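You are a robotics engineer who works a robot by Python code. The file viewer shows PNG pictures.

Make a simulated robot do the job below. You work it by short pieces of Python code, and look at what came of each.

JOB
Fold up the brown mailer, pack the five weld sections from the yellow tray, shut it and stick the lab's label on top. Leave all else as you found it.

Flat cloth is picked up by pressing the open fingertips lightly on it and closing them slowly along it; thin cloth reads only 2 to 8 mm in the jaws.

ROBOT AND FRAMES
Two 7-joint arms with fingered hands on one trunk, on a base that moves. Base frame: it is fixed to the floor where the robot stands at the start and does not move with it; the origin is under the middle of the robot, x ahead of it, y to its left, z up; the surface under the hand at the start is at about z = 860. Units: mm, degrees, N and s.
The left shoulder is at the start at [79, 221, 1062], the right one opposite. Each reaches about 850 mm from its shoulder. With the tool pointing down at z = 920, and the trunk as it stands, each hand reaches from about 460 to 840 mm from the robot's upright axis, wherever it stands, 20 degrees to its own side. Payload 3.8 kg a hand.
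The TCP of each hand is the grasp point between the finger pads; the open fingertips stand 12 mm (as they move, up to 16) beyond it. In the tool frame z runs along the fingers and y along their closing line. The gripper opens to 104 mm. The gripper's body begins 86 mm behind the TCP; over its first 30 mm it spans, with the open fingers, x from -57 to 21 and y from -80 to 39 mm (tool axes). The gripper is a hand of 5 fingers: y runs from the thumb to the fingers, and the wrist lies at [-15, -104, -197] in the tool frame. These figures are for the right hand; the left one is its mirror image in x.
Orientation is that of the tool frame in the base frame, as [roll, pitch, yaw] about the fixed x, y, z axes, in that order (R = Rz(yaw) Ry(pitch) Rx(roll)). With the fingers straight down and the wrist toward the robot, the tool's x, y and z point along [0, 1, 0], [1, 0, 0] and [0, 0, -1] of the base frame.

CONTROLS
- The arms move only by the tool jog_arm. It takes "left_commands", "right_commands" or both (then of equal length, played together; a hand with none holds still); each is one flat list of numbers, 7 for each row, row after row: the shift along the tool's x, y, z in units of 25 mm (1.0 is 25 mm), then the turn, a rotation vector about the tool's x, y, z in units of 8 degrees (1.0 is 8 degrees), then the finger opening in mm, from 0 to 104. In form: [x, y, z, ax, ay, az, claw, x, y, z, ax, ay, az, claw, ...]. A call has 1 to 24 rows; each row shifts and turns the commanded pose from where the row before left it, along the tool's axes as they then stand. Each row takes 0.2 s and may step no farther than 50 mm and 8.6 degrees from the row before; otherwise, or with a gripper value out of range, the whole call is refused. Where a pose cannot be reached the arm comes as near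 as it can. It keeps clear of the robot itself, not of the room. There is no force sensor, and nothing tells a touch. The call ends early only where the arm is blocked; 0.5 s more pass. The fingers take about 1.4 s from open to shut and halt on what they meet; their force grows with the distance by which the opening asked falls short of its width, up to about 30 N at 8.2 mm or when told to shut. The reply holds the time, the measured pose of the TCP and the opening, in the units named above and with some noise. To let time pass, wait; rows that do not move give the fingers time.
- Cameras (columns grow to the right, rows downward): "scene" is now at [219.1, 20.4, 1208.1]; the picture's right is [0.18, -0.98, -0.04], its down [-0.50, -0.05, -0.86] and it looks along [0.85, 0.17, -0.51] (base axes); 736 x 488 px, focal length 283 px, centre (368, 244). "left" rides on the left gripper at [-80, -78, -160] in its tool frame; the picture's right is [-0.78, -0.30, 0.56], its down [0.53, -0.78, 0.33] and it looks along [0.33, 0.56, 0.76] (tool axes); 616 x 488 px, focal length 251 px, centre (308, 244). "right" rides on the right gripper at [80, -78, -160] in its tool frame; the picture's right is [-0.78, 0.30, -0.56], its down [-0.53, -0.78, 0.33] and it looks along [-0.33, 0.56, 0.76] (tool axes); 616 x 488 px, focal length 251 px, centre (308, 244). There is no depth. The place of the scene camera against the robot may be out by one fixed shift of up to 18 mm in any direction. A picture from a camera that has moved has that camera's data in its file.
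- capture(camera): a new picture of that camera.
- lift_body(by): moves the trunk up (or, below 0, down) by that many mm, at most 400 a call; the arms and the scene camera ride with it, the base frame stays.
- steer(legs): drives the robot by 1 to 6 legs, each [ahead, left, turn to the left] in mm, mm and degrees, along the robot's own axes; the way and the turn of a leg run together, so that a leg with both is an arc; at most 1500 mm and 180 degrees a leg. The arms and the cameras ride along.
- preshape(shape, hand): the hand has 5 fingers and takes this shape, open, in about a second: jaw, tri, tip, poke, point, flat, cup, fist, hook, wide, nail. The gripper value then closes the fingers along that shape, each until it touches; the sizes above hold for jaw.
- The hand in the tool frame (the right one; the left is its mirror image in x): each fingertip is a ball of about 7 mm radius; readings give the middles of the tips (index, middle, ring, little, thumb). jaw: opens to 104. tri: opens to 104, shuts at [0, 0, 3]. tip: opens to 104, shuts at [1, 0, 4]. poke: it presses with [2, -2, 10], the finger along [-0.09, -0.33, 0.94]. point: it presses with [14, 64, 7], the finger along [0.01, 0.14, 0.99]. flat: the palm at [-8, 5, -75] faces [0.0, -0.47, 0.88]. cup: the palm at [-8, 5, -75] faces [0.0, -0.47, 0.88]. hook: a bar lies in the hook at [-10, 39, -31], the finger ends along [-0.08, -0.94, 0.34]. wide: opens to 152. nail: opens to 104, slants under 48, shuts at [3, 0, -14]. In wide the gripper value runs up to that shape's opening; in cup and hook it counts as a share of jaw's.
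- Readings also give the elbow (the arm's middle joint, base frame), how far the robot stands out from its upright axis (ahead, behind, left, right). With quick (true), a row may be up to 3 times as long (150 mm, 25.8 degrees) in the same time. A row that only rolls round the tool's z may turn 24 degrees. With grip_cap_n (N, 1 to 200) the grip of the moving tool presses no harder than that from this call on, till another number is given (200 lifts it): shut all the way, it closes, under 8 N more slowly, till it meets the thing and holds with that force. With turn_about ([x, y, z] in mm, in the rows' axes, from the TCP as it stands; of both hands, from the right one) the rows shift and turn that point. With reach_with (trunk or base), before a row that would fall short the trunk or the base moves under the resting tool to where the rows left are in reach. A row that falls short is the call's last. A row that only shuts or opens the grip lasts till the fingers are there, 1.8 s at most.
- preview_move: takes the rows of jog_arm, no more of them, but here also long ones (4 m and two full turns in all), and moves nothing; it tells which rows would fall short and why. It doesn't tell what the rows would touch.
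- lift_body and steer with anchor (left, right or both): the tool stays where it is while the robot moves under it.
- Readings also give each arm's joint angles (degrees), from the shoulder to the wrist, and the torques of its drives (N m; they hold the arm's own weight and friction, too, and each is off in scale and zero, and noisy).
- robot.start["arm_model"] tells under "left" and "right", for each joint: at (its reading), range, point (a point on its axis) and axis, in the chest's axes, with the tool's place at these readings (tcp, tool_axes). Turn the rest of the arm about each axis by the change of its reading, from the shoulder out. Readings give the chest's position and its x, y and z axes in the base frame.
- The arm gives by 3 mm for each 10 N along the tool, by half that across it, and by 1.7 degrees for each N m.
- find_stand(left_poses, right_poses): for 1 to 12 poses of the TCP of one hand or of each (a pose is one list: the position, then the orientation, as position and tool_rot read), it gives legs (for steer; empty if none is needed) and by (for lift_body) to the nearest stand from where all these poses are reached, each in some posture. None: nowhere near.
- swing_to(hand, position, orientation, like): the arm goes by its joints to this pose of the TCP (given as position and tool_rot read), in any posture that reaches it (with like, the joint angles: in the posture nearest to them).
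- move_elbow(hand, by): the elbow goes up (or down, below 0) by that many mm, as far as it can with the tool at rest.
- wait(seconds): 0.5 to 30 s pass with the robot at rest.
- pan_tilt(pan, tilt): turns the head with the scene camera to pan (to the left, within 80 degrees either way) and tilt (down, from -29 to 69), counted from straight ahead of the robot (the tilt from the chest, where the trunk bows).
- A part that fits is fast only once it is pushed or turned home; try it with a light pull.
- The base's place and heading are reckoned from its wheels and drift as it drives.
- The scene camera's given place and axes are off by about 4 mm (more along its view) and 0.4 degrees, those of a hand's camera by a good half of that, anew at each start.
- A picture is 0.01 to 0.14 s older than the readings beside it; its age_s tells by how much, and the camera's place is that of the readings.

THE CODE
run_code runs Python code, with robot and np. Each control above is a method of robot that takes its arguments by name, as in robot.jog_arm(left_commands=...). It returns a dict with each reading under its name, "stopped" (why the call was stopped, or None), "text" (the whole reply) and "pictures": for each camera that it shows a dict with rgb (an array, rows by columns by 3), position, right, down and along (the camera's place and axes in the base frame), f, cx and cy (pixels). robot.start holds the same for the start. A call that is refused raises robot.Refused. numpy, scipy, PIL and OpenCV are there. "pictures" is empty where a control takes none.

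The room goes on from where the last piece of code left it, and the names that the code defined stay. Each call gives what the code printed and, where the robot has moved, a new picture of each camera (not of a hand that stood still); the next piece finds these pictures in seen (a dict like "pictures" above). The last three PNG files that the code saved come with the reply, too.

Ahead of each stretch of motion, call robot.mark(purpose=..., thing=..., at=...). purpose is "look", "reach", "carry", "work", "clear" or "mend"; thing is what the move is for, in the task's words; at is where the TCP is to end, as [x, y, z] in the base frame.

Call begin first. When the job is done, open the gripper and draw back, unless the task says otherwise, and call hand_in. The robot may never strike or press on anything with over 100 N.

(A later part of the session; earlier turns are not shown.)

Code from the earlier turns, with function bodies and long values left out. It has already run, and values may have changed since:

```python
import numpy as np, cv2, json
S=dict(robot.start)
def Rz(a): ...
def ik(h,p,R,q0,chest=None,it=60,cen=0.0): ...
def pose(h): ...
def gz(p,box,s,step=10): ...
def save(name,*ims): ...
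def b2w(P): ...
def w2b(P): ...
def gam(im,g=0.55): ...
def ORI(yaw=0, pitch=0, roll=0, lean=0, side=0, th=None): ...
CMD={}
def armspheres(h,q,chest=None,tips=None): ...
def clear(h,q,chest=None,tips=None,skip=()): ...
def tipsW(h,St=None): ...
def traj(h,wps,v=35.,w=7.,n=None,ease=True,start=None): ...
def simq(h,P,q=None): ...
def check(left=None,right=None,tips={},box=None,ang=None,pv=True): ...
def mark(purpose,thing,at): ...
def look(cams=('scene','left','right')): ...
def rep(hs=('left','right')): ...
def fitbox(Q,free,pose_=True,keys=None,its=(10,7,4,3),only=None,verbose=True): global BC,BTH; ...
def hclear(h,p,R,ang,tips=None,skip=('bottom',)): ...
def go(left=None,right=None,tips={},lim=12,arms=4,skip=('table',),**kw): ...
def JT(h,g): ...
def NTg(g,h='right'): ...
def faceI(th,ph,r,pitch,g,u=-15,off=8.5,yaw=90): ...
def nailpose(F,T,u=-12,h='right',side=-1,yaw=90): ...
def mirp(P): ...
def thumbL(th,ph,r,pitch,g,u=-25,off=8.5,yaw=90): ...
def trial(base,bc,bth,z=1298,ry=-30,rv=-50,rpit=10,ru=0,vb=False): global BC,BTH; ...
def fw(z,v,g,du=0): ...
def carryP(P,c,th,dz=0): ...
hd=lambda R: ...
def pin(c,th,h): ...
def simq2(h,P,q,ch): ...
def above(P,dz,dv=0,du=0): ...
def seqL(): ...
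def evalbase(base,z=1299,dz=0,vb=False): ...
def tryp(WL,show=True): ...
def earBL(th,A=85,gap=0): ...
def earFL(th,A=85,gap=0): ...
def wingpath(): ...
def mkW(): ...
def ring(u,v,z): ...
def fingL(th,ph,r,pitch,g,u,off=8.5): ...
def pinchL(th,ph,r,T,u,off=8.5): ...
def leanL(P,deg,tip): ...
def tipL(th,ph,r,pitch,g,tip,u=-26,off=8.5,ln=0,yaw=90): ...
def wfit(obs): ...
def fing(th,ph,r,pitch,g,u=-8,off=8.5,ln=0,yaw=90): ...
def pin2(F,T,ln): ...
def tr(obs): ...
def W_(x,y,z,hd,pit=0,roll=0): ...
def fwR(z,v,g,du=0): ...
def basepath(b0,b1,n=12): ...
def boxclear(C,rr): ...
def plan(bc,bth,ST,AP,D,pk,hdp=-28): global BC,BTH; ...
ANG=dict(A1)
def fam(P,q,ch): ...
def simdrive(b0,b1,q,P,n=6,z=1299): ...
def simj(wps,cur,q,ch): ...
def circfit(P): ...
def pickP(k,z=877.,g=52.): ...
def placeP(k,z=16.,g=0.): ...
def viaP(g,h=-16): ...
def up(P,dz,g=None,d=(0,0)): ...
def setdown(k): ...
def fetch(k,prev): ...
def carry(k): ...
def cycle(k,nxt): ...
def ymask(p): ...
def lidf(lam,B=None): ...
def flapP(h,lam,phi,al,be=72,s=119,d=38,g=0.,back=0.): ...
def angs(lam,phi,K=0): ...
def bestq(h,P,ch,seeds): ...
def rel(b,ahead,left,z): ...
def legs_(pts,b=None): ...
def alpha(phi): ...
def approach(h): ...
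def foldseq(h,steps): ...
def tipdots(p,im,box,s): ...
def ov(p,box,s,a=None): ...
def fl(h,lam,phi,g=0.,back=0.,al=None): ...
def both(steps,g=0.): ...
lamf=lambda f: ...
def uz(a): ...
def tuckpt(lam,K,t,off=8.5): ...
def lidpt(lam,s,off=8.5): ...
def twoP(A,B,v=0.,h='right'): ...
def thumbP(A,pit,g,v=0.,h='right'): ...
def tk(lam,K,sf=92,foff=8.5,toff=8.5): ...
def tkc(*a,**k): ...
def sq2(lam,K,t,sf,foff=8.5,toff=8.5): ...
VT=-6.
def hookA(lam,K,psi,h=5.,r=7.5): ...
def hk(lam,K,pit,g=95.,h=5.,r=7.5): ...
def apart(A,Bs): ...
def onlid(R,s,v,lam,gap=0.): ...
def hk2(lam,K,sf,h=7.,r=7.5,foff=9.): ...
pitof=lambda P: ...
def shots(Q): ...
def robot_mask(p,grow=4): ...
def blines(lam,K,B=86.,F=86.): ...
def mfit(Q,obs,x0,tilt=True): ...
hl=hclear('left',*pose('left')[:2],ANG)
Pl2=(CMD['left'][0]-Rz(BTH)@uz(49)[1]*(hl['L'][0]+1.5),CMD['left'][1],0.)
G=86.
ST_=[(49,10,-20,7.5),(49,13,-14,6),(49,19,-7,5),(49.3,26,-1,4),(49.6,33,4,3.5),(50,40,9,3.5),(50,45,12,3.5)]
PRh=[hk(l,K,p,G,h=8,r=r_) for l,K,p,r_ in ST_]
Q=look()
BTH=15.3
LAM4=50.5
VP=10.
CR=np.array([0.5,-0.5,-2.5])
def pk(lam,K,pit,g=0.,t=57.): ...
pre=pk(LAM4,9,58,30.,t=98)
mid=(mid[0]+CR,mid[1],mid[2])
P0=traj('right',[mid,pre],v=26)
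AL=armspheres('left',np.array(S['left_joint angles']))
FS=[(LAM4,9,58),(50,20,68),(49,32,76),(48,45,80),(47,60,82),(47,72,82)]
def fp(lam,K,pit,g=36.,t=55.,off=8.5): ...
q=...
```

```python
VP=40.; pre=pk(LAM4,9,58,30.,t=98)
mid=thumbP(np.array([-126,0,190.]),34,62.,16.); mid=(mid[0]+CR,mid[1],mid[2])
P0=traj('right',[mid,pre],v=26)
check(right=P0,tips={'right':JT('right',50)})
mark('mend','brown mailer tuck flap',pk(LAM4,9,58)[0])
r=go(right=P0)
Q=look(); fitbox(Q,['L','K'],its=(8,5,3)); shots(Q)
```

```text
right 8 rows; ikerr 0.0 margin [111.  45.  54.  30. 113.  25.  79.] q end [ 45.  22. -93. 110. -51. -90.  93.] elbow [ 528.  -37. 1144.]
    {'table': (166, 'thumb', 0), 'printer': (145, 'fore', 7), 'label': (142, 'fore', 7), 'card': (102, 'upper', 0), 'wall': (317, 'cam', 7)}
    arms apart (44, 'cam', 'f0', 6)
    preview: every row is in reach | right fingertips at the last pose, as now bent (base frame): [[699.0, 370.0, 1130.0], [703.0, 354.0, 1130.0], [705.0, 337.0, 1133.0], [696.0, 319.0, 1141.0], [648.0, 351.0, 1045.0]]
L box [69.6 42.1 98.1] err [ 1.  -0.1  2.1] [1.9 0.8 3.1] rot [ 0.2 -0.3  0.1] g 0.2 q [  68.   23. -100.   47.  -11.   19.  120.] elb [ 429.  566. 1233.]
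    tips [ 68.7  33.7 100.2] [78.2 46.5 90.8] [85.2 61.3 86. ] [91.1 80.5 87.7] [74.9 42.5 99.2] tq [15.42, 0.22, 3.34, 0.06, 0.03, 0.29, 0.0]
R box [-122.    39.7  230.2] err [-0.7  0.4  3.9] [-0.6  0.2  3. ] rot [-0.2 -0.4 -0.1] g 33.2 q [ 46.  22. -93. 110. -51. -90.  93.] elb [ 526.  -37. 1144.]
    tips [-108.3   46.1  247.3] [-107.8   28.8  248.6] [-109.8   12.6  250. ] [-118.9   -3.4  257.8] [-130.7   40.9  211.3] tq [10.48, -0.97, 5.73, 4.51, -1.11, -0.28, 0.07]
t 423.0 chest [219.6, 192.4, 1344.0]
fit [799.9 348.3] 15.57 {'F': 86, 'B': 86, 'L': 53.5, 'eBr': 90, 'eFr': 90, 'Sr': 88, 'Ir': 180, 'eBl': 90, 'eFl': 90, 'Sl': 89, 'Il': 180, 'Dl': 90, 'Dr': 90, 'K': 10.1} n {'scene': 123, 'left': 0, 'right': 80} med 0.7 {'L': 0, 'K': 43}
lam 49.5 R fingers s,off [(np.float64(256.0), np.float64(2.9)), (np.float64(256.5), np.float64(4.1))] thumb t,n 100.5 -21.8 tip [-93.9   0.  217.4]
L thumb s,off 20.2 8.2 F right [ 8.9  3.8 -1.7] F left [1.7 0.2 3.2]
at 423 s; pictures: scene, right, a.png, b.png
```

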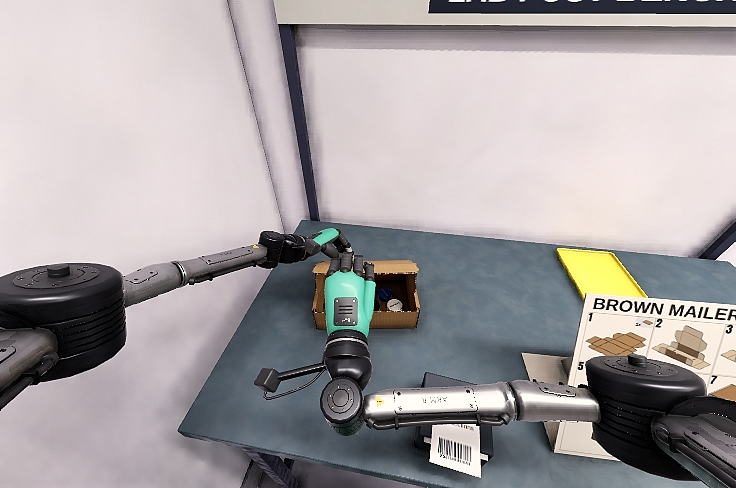

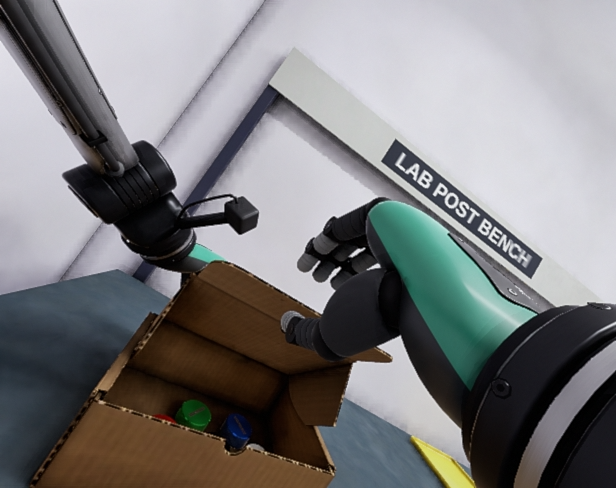

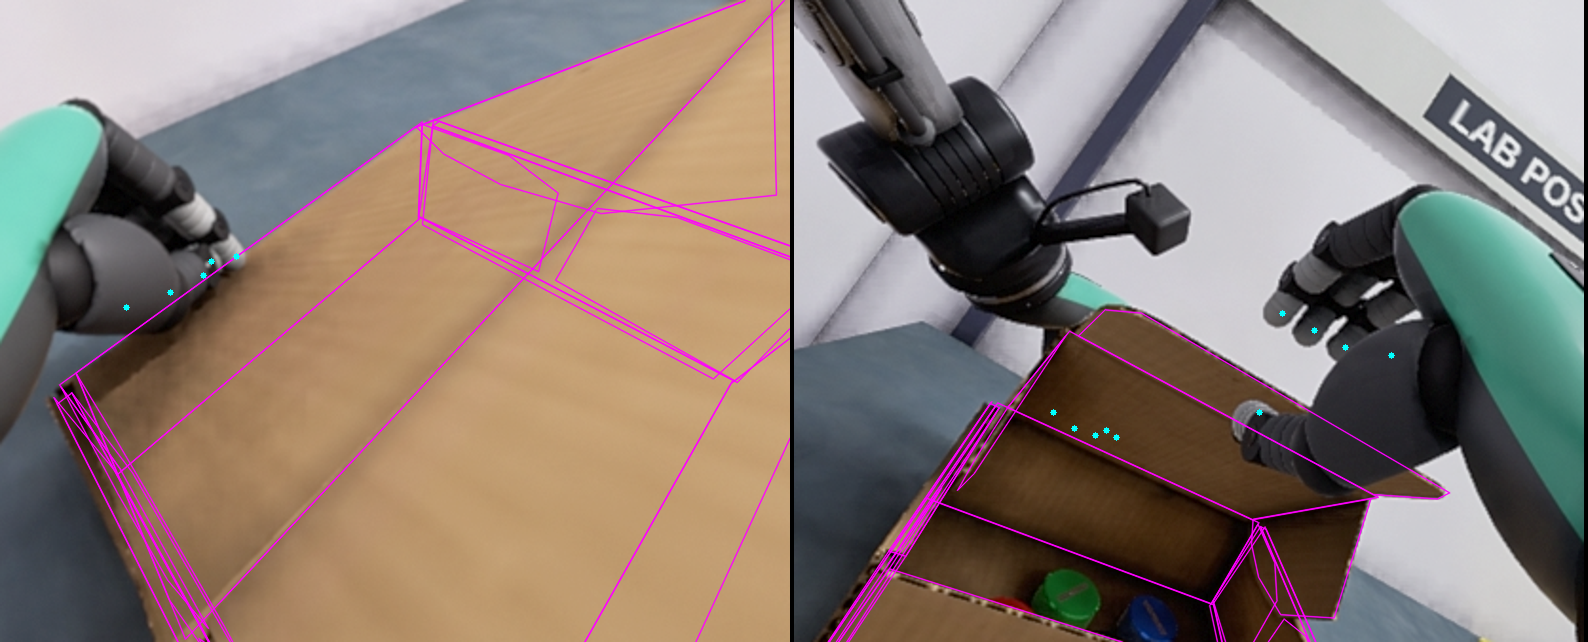

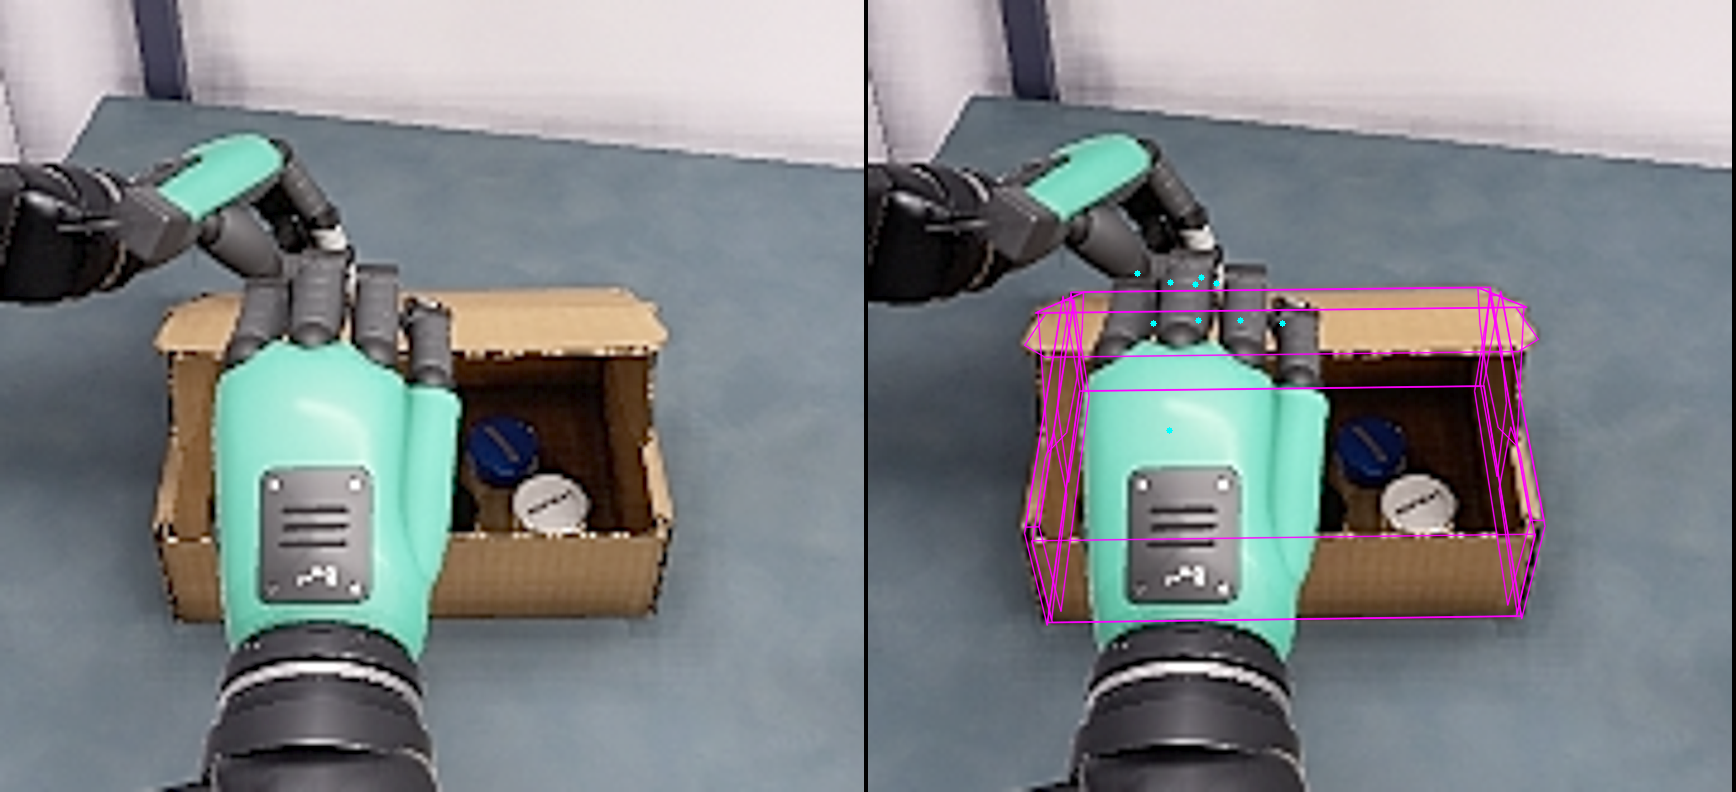

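```python
import inspect
Q=look(); shots(Q); rep()
print(VP,CR,VT)
print(pk(49.5,10,58,30,57), w2b(pk(49.5,10,58,30,57)[0]))
```

```text
lam 49.5 R fingers s,off [(np.float64(256.0), np.float64(2.9)), (np.float64(256.5), np.float64(4.1))] thumb t,n 100.5 -21.8 tip [-93.9   0.  217.4]
L thumb s,off 20.2 8.2 F right [ 8.9  3.8 -1.7] F left [1.7 0.2 3.2]
L box [70.  43.9 98.1] err [ 1.  -0.1  2.1] [1.9 0.7 3.1] rot [ 0.2 -0.3  0.1] g 0.2 q [  68.   23. -100.   47.  -11.   19.  120.] elb [ 429.  566. 1233.]
    tips [ 69.1  35.6 100.2] [78.6 48.3 90.8] [85.7 63.1 86. ] [91.7 82.2 87.7] [75.3 44.3 99.2] tq [15.42, 0.22, 3.34, 0.06, 0.03, 0.29, 0.0]
R box [-121.6   42.4  230.2] err [-0.7  0.4  3.9] [-0.6  0.2  3. ] rot [-0.2 -0.4 -0.1] g 33.2 q [ 46.  22. -93. 110. -51. -90.  93.] elb [ 526.  -37. 1144.]
    tips [-107.8   48.8  247.3] [-107.4   31.5  248.6] [-109.5   15.3  250. ] [-118.7   -0.7  257.8] [-130.2   43.7  211.3] tq [10.48, -0.97, 5.73, 4.51, -1.11, -0.28, 0.07]
t 423.0 chest [219.6, 192.4, 1344.0]
40.0 [ 0.5 -0.5 -2.5] -6.0
(array([ 708.1,  363.6, 1069.4]), array([[-0.3,  0.5,  0.8],
       [ 1. ,  0.1,  0.2],
       [ 0. ,  0.8, -0.5]]), 30) [-84.3  39.4 207.9]
at 423 s; pictures: a.png, b.png
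```

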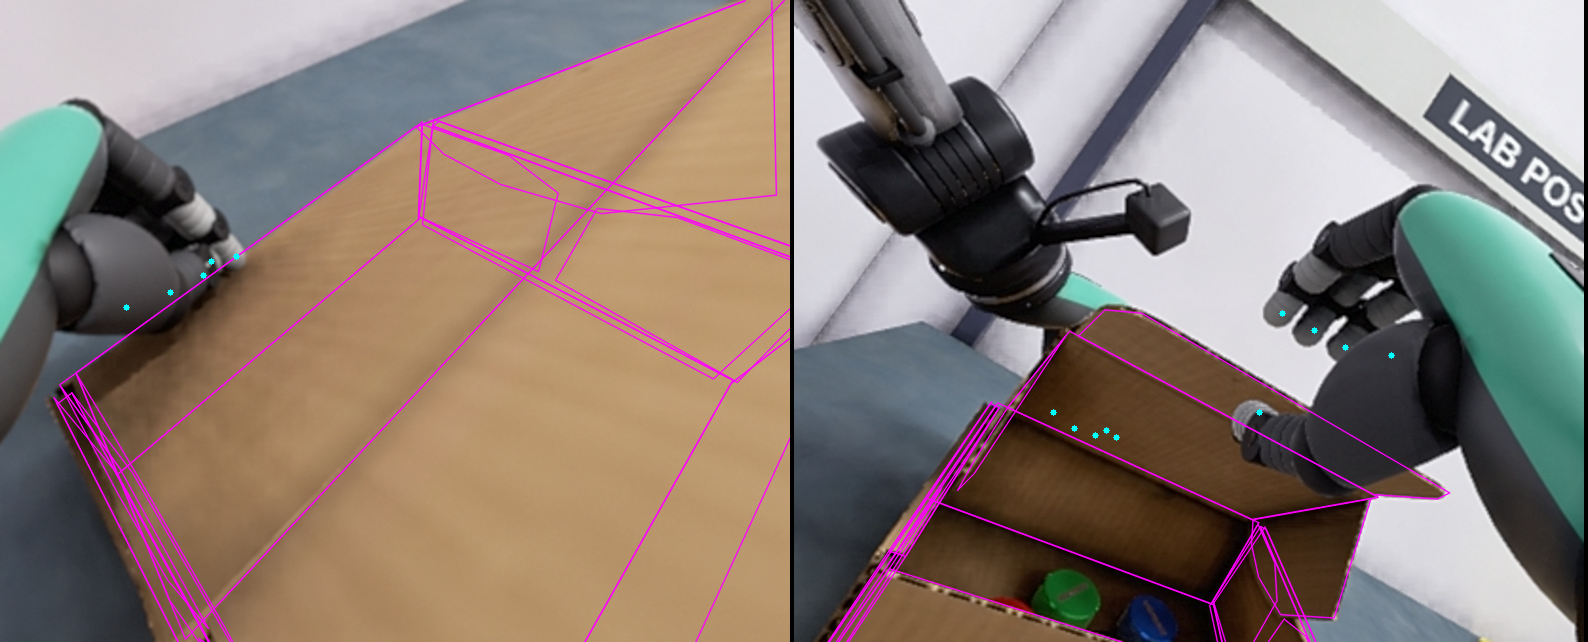

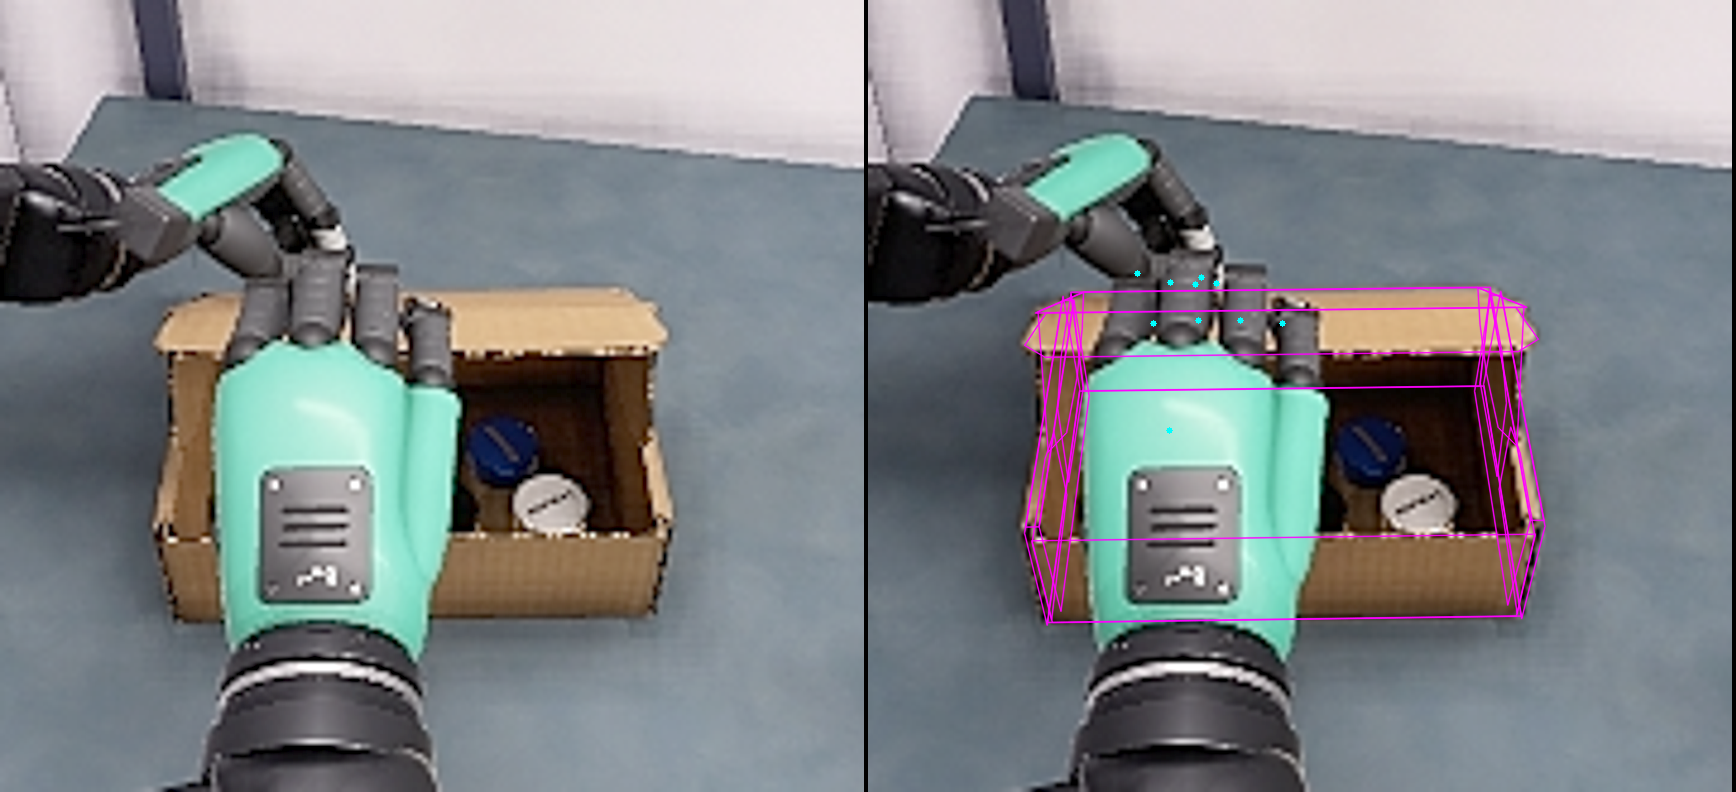

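```python
P1=traj('right',[pk(49.5,10,58,30,57)],v=12)
check(right=P1,box=True)
for a in [(49.5,10,58),(50,20,68),(49,32,75),(48,45,77),(47,60,77),(47,65,77)]:
    P=pk(*a); print(a,w2b(P[0]), 'tip',tuckpt(a[0],a[1],72,0))
print(JT('right',30)); print(JT('right',0))
```

```text
right 5 rows; ikerr 0.0 margin [112.  44.  54.  35. 113.  25.  74.] q end [ 47.  21. -92. 102. -50. -85.  98.] elbow [ 532.  -32. 1147.]
    {'table': (181, 'wrist', 4), 'printer': (131, 'fore', 4), 'label': (131, 'fore', 4), 'card': (107, 'upper', 3), 'wall': (314, 'cam', 3)}
    arms apart (35, 'cam', 'f0', 4)
    box right {'K': (12, 'f0', 2)}
    preview: every row is in reach | right fingertips at the last pose, as now bent (base frame): [[720.0, 374.0, 1088.0], [725.0, 357.0, 1089.0], [727.0, 341.0, 1091.0], [722.0, 323.0, 1099.0], [699.0, 363.0, 1052.0]]
(49.5, 10, 58) [-84.3  39.4 207.9] tip [-94.6   0.  216.2]
(50, 20, 68) [-89.9  39.4 196.9] tip [-101.1    0.   203.2]
(49, 32, 75) [-91.   39.4 188. ] tip [-102.8    0.   191.9]
(48, 45, 77) [-89.9  39.4 178. ] tip [-101.8    0.   178.9]
(47, 60, 77) [-85.6  39.4 166.3] tip [-96.9   0.  163.6]
(47, 65, 77) [-84.   39.4 161.6] tip [-94.8   0.  157.7]
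[[  6.   22.    4. ]
 [-11.   22.    4. ]
 [-27.5  23.    0. ]
 [-42.5  23.5 -14. ]
 [  0.  -23.    2.7]]
[[  6.    7.    4. ]
 [-11.    7.    4. ]
 [-27.5   8.    0. ]
 [-42.5  10.  -12. ]
 [  0.   -8.    3. ]]
at 423 s; pictures: scene
```

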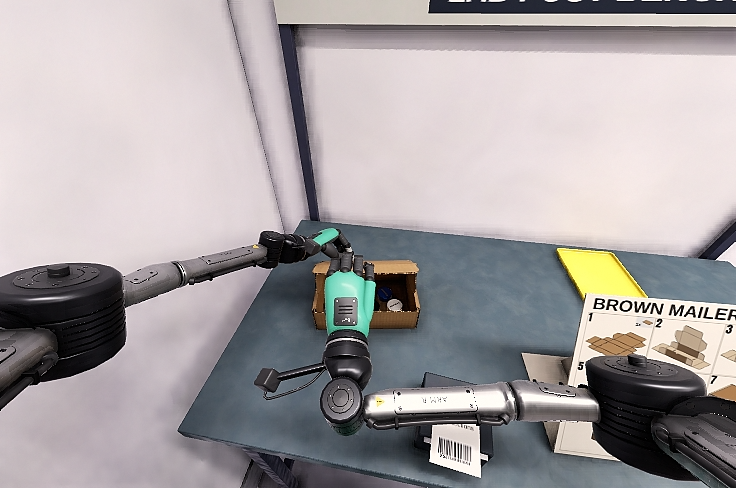

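```python
mark('reach','tuck flap of the mailer',pk(49.5,10,58,30,57)[0])
P1=traj('right',[pk(49.5,10,58,28,57)],v=12)
go(right=P1,quiet=True)
S2=dict(S)
Q=look(); shots(Q); rep()
```

```text
lam 49.5 R fingers s,off [(np.float64(212.7), np.float64(12.0)), (np.float64(213.5), np.float64(12.2))] thumb t,n 58.1 -20.2 tip [-93.9   0.  217.4]
L thumb s,off 20.2 8.2 F right [0. 0. 0.] F left [ 2.  -0.3  3.1]
L box [69.7 43.6 98.2] err [ 1.  -0.1  2.1] [1.4 0.2 3.3] rot [ 0.2 -0.3  0.1] g 0.2 q [ 68.  23. -99.  47. -11.  19. 120.] elb [ 429.  566. 1233.]
    tips [ 68.8  35.3 100.3] [78.3 48.1 90.9] [85.4 62.8 86.1] [91.5 81.9 87.8] [75.1 44.  99.3] tq [15.24, -0.48, 3.38, -0.94, 0.06, 0.32, -0.03]
R box [-83.9  40.3 211.3] err [0.5 1.1 3.2] [0.2 0.7 3.6] rot [-0.1 -0.3 -0.3] g 27.1 q [ 47.  21. -92. 102. -50. -85.  98.] elb [ 533.  -31. 1148.]
    tips [-69.2  46.1 226.8] [-69.7  29.3 227.5] [-72.1  13.5 230. ] [-82.1  -3.2 237.9] [-93.1  40.9 191.8] tq [11.27, -0.15, 5.51, 4.39, -1.29, -0.33, 0.13]
t 424.6 chest [219.5, 192.7, 1345.9]
at 425 s; pictures: scene, right, a.png, b.png
```

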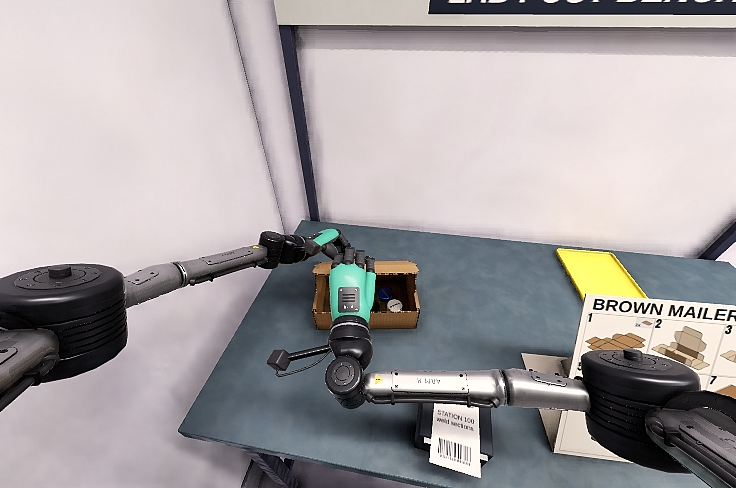

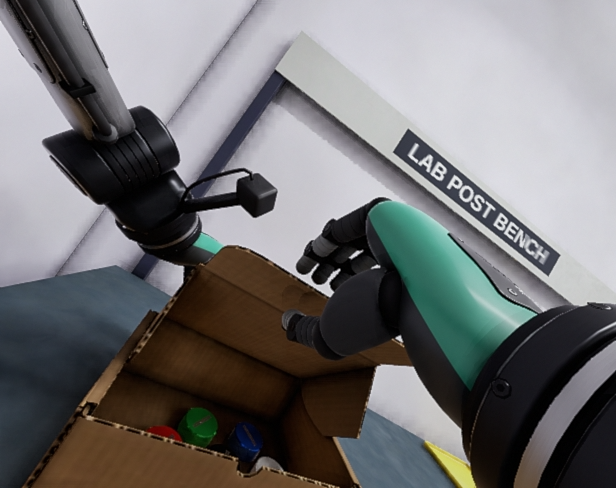

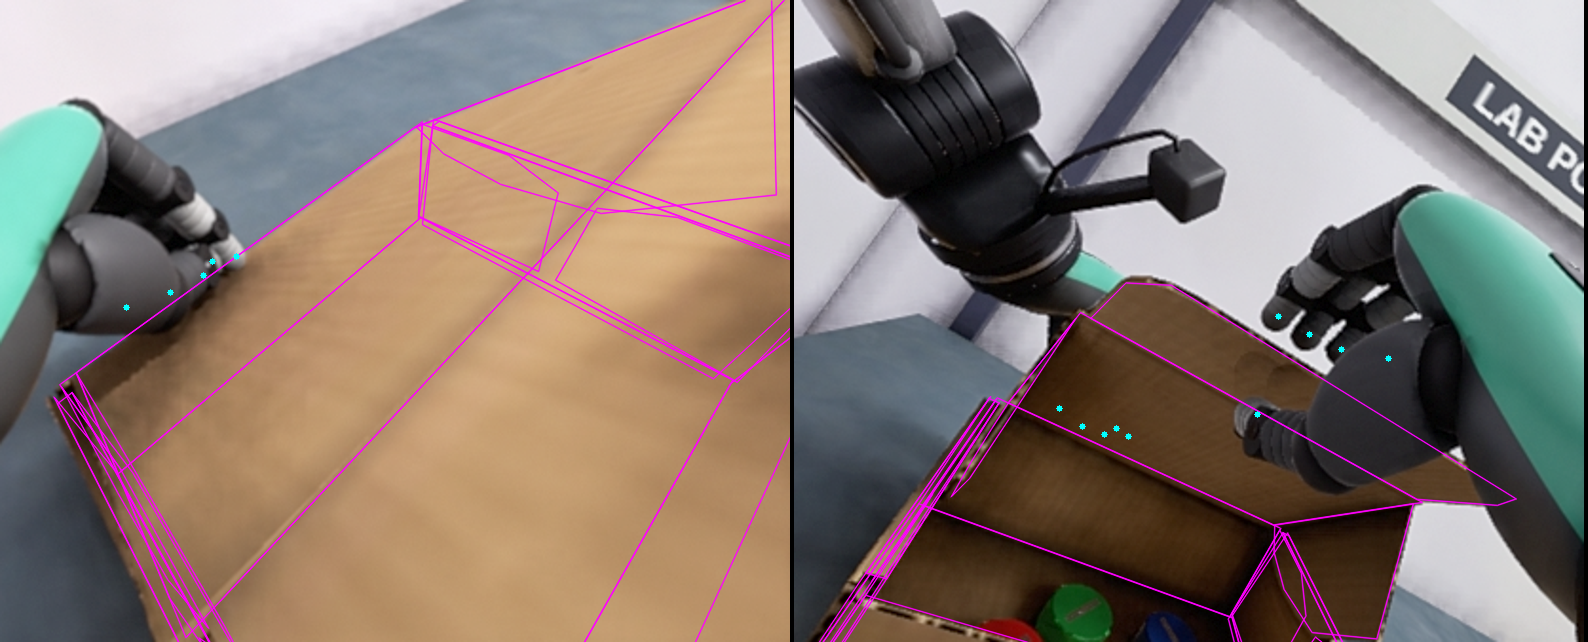

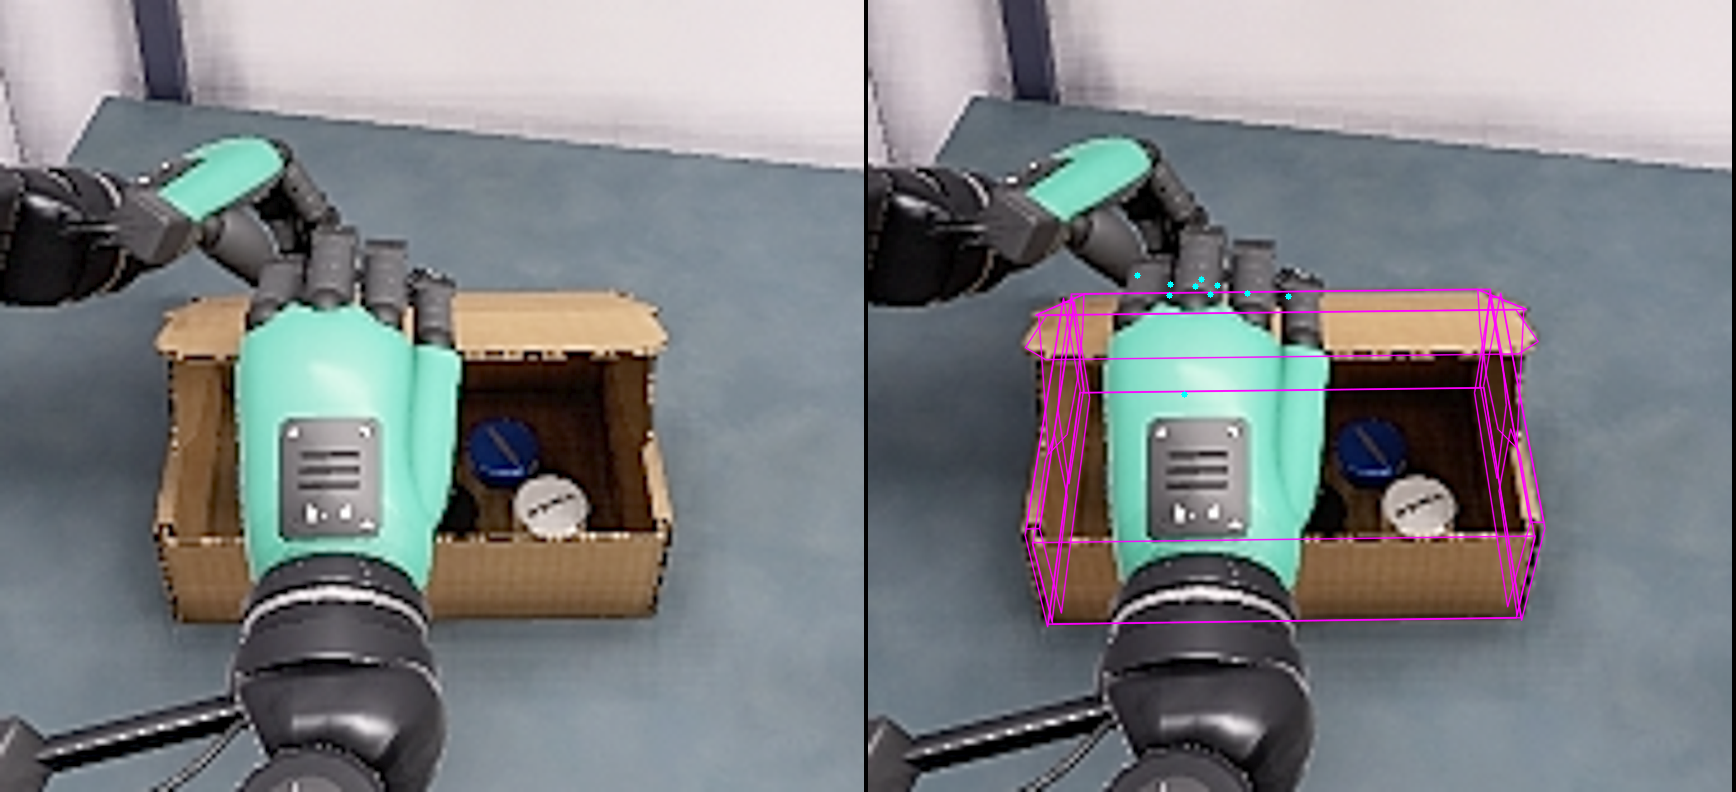

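```python
mark('work','tuck flap of the mailer',CMD['right'][0])
p,R,g=CMD['right']
go(right=[(p,R,0.)],quiet=True)
pl,Rl,gl=CMD['left']; Mb=Rz(BTH)
es=np.array([0.76,0,-0.65]); nn=np.array([0.65,0,0.76])
wl=[(pl+Mb@(es*6+nn*3),Rl,0.),(pl+Mb@(es*15+nn*3),Rl,0.),(pl+Mb@(es*20+nn*0.5),Rl,0.)]
mark('work','brace the mailer at its hinge',wl[-1][0])
check(left=wl,pv=False)
go(left=wl,quiet=True)
Q=look(); shots(Q); rep()
```

```text
left 3 rows; ikerr 0.0 margin [103.  38.  48.  29. 153.  89.  53.] q end [ 65.  15. -97.  31. -10.  26. 117.] elbow [ 441.  529. 1220.]
    {'table': (65, 'f2', 2), 'printer': (284, 'cam', 2), 'label': (311, 'cam', 2), 'card': (447, 'f0', 0), 'wall': (112, 'upper', 0)}
    arms apart (41, 'cam', 'f0', 0)
lam 49.5 R fingers s,off [(np.float64(210.1), np.float64(-5.6)), (np.float64(211.3), np.float64(-6.0))] thumb t,n 57.1 -7.7 tip [-93.9   0.  217.4]
L thumb s,off -0.4 8.9 F right [-0.1  0.7  0.3] F left [ 1.  -0.2  1.3]
L box [85.9 44.1 84.7] err [ 2.2 -0.1  1. ] [1.5 1.1 2.6] rot [ 0.1 -0.1  0. ] g 0.2 q [ 66.  15. -97.  32. -10.  26. 117.] elb [ 442.  531. 1223.]
    tips [84.8 36.2 85.8] [94.7 48.5 77.9] [101.6  63.2  72.6] [109.6  81.2  75.8] [90.7 43.2 86.6] tq [17.83, 0.03, 3.49, -0.61, 0.34, 0.14, 0.01]
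R box [-83.8  40.6 211.3] err [0.7 1.3 3.1] [0.2 1.2 3.7] rot [-0.4 -0.3  0. ] g 0.0 q [ 47.  21. -92. 102. -50. -85.  98.] elb [ 533.  -31. 1148.]
    tips [-78.8  47.2 211.8] [-79.9  28.6 212.3] [-80.5  13.7 213.8] [-92.6  -2.5 219.5] [-86.   40.  202.2] tq [11.22, -0.37, 5.64, 4.19, -1.1, -0.53, 0.26]
t 427.4 chest [219.7, 192.9, 1345.9]
at 427 s; pictures: scene, right, left, a.png, b.png
```

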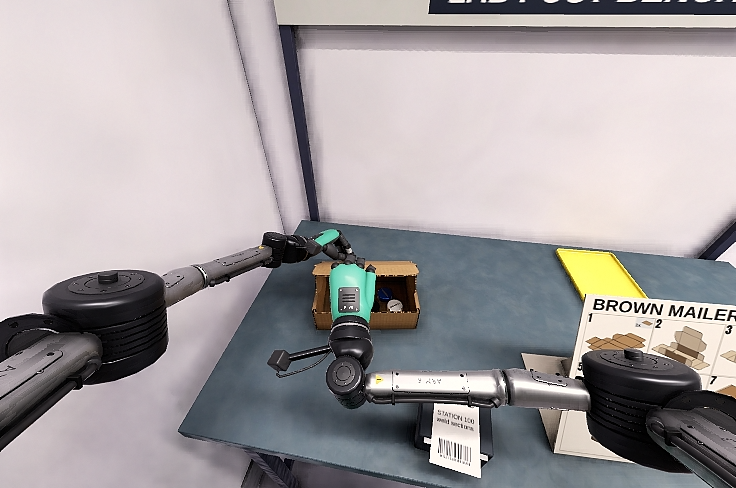

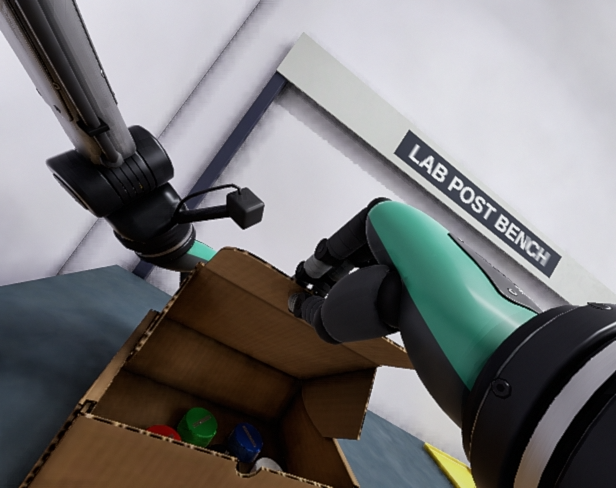

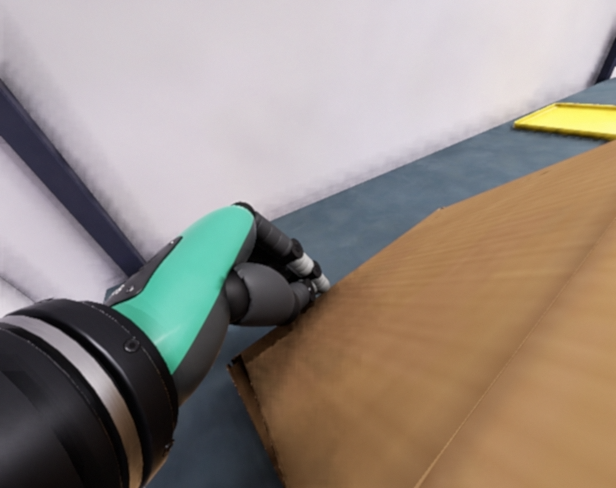

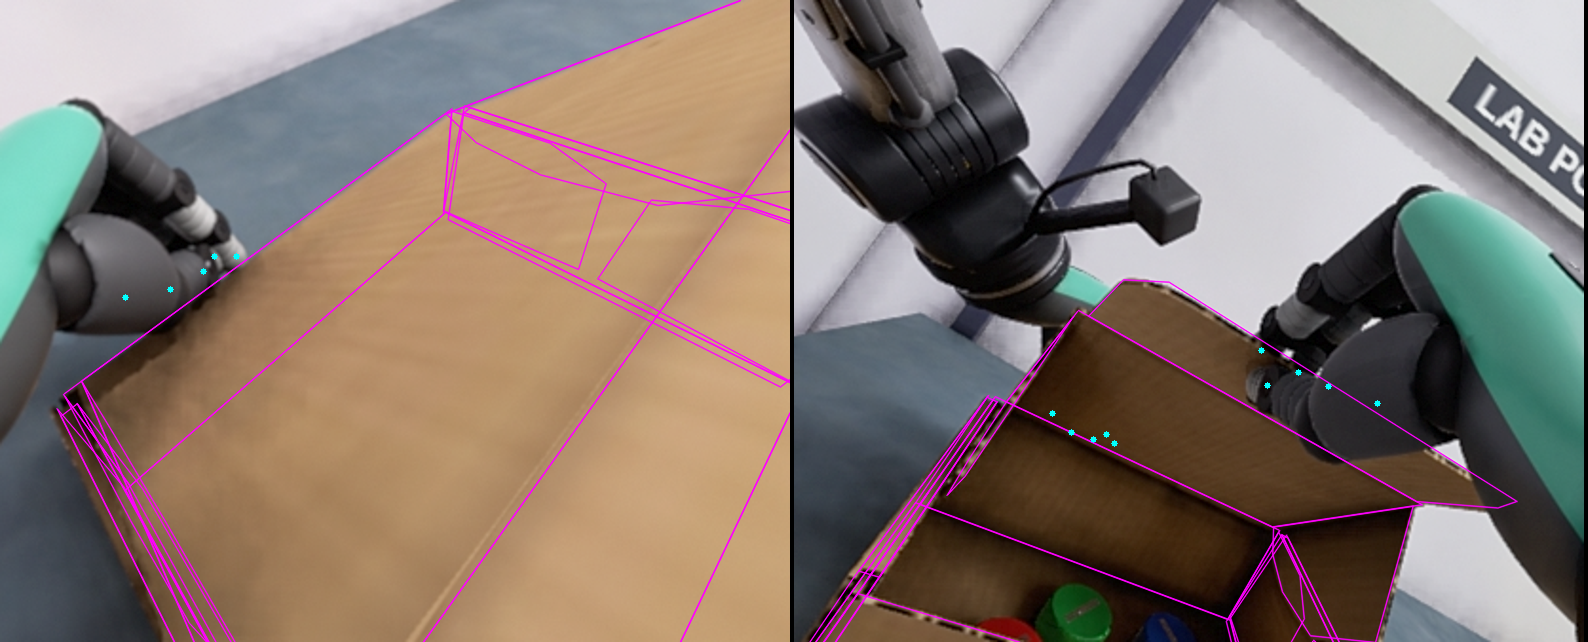

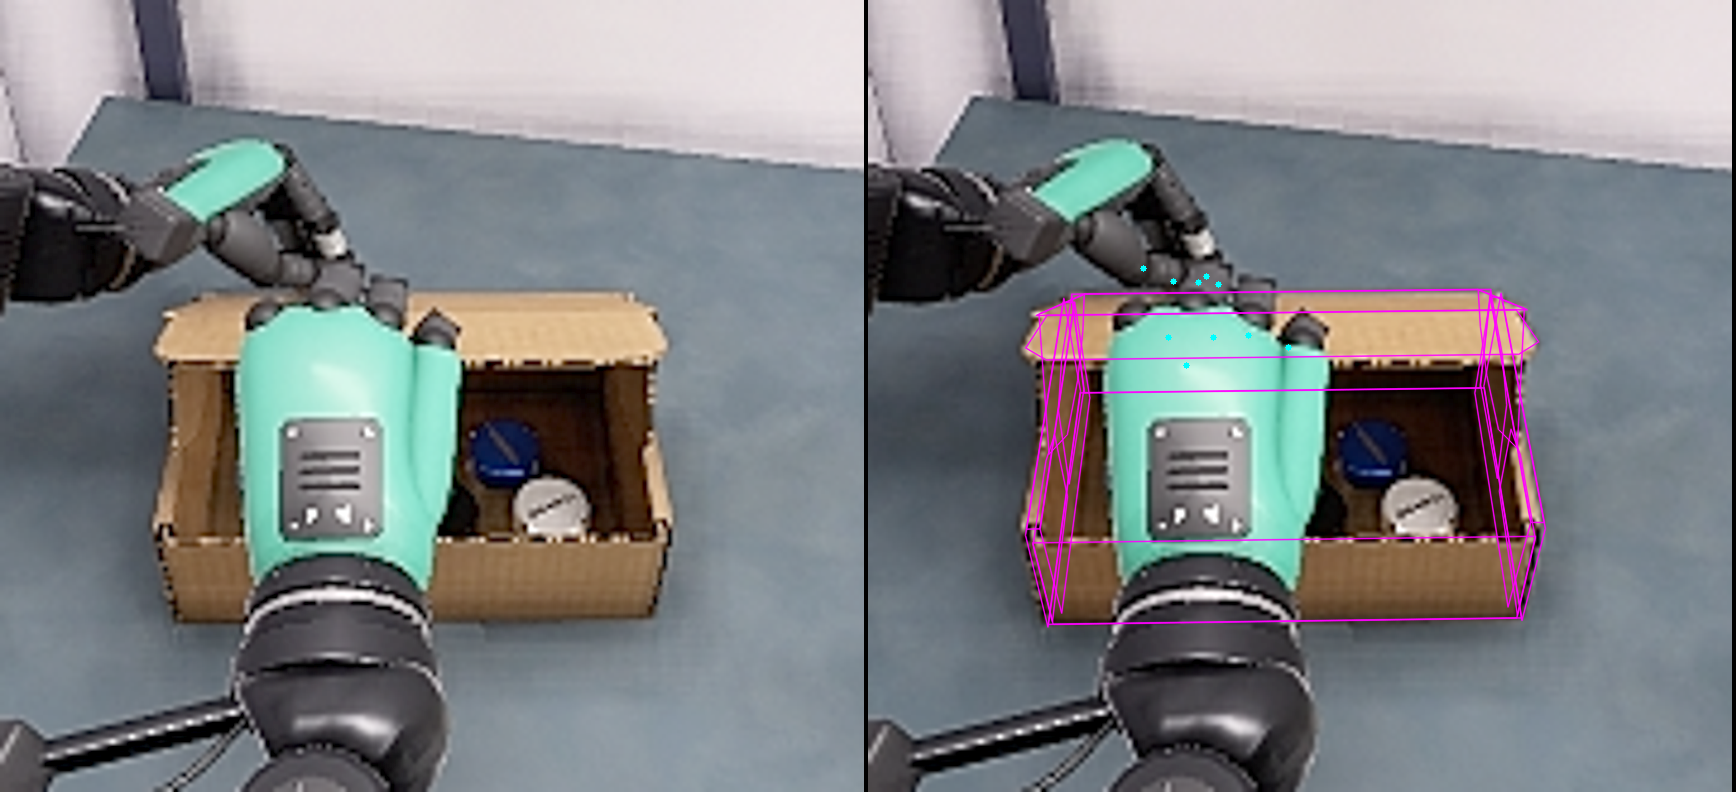

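```python
S3=dict(S); S4=dict(S); S2=dict(S)
wp=[pk(50,20,68),pk(49,32,75),pk(48,45,77)]
P=traj('right',wp,v=7,w=4)
check(right=P,pv=True)
mark('work','fold the tuck flap',wp[-1][0])
go(right=P,quiet=True)
ANG.update(L=52,K=42)
Q=look(); fitbox(Q,['L','K']); shots(Q); rep()
```

```text
right 7 rows; ikerr 0.0 margin [109.  38.  47.  43.  93.  23.  58.] q end [  43.   15. -100.   82.  -71.  -92.  114.] elbow [ 514.   -4. 1130.]
    {'table': (78, 'wrist', 6), 'printer': (51, 'fore', 6), 'label': (57, 'fore', 6), 'card': (108, 'upper', 0), 'wall': (314, 'cam', 0)}
    arms apart (48, 'cam', 'f0', 0)
    preview: every row is in reach | right fingertips at the last pose, as now bent (base frame): [[705.0, 370.0, 1043.0], [710.0, 354.0, 1044.0], [711.0, 336.0, 1044.0], [702.0, 318.0, 1046.0], [703.0, 363.0, 1032.0]]
fit [799.8 348.4] 15.11 {'F': 86, 'B': 86, 'L': 56.3, 'eBr': 90, 'eFr': 90, 'Sr': 88, 'Ir': 180, 'eBl': 90, 'eFl': 90, 'Sl': 89, 'Il': 180, 'Dl': 90, 'Dr': 90, 'K': 31.7} n {'scene': 106, 'left': 0, 'right': 54} med 0.65 {'L': 0, 'K': 48}
lam 52.3 R fingers s,off [(np.float64(203.2), np.float64(-23.1)), (np.float64(203.2), np.float64(-22.3))] thumb t,n 57.7 -5.0 tip [-108.8    0.   182.8]
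L thumb s,off 0.0 9.0 F right [-6.6  0.7  6.6] F left [3.  0.4 0.8]
L box [84.9 46.  85.9] err [1.5 2.1 2.7] [0.8 1.7 3.4] rot [ 0.1 -0.3  0.2] g 0.2 q [ 66.  15. -97.  32. -10.  26. 117.] elb [ 442.  531. 1223.]
    tips [84.4 37.8 86.9] [93.2 52.3 78.7] [100.4  65.4  73.8] [105.7  84.1  75.9] [90.1 45.5 86.8] tq [16.33, -1.29, 2.66, -0.11, 0.18, 0.72, 0.01]
R box [-94.5  40.  182.8] err [-4.3  1.4  5.2] [-4.4  1.4  4.5] rot [-0.3 -0.2  0.3] g 0.0 q [ 43.  15. -99.  84. -72. -91. 113.] elb [ 513.   -8. 1130.]
    tips [-90.   46.6 184.9] [-89.6  29.7 185.6] [-93.2  11.2 185.5] [-105.5   -2.1  187.5] [-95.3  41.1 174.5] tq [10.39, 0.83, 5.51, 1.21, 0.8, -0.08, 0.27]
t 431.4 chest [217.5, 192.1, 1345.1]
at 431 s; pictures: scene, right, a.png, b.png
```

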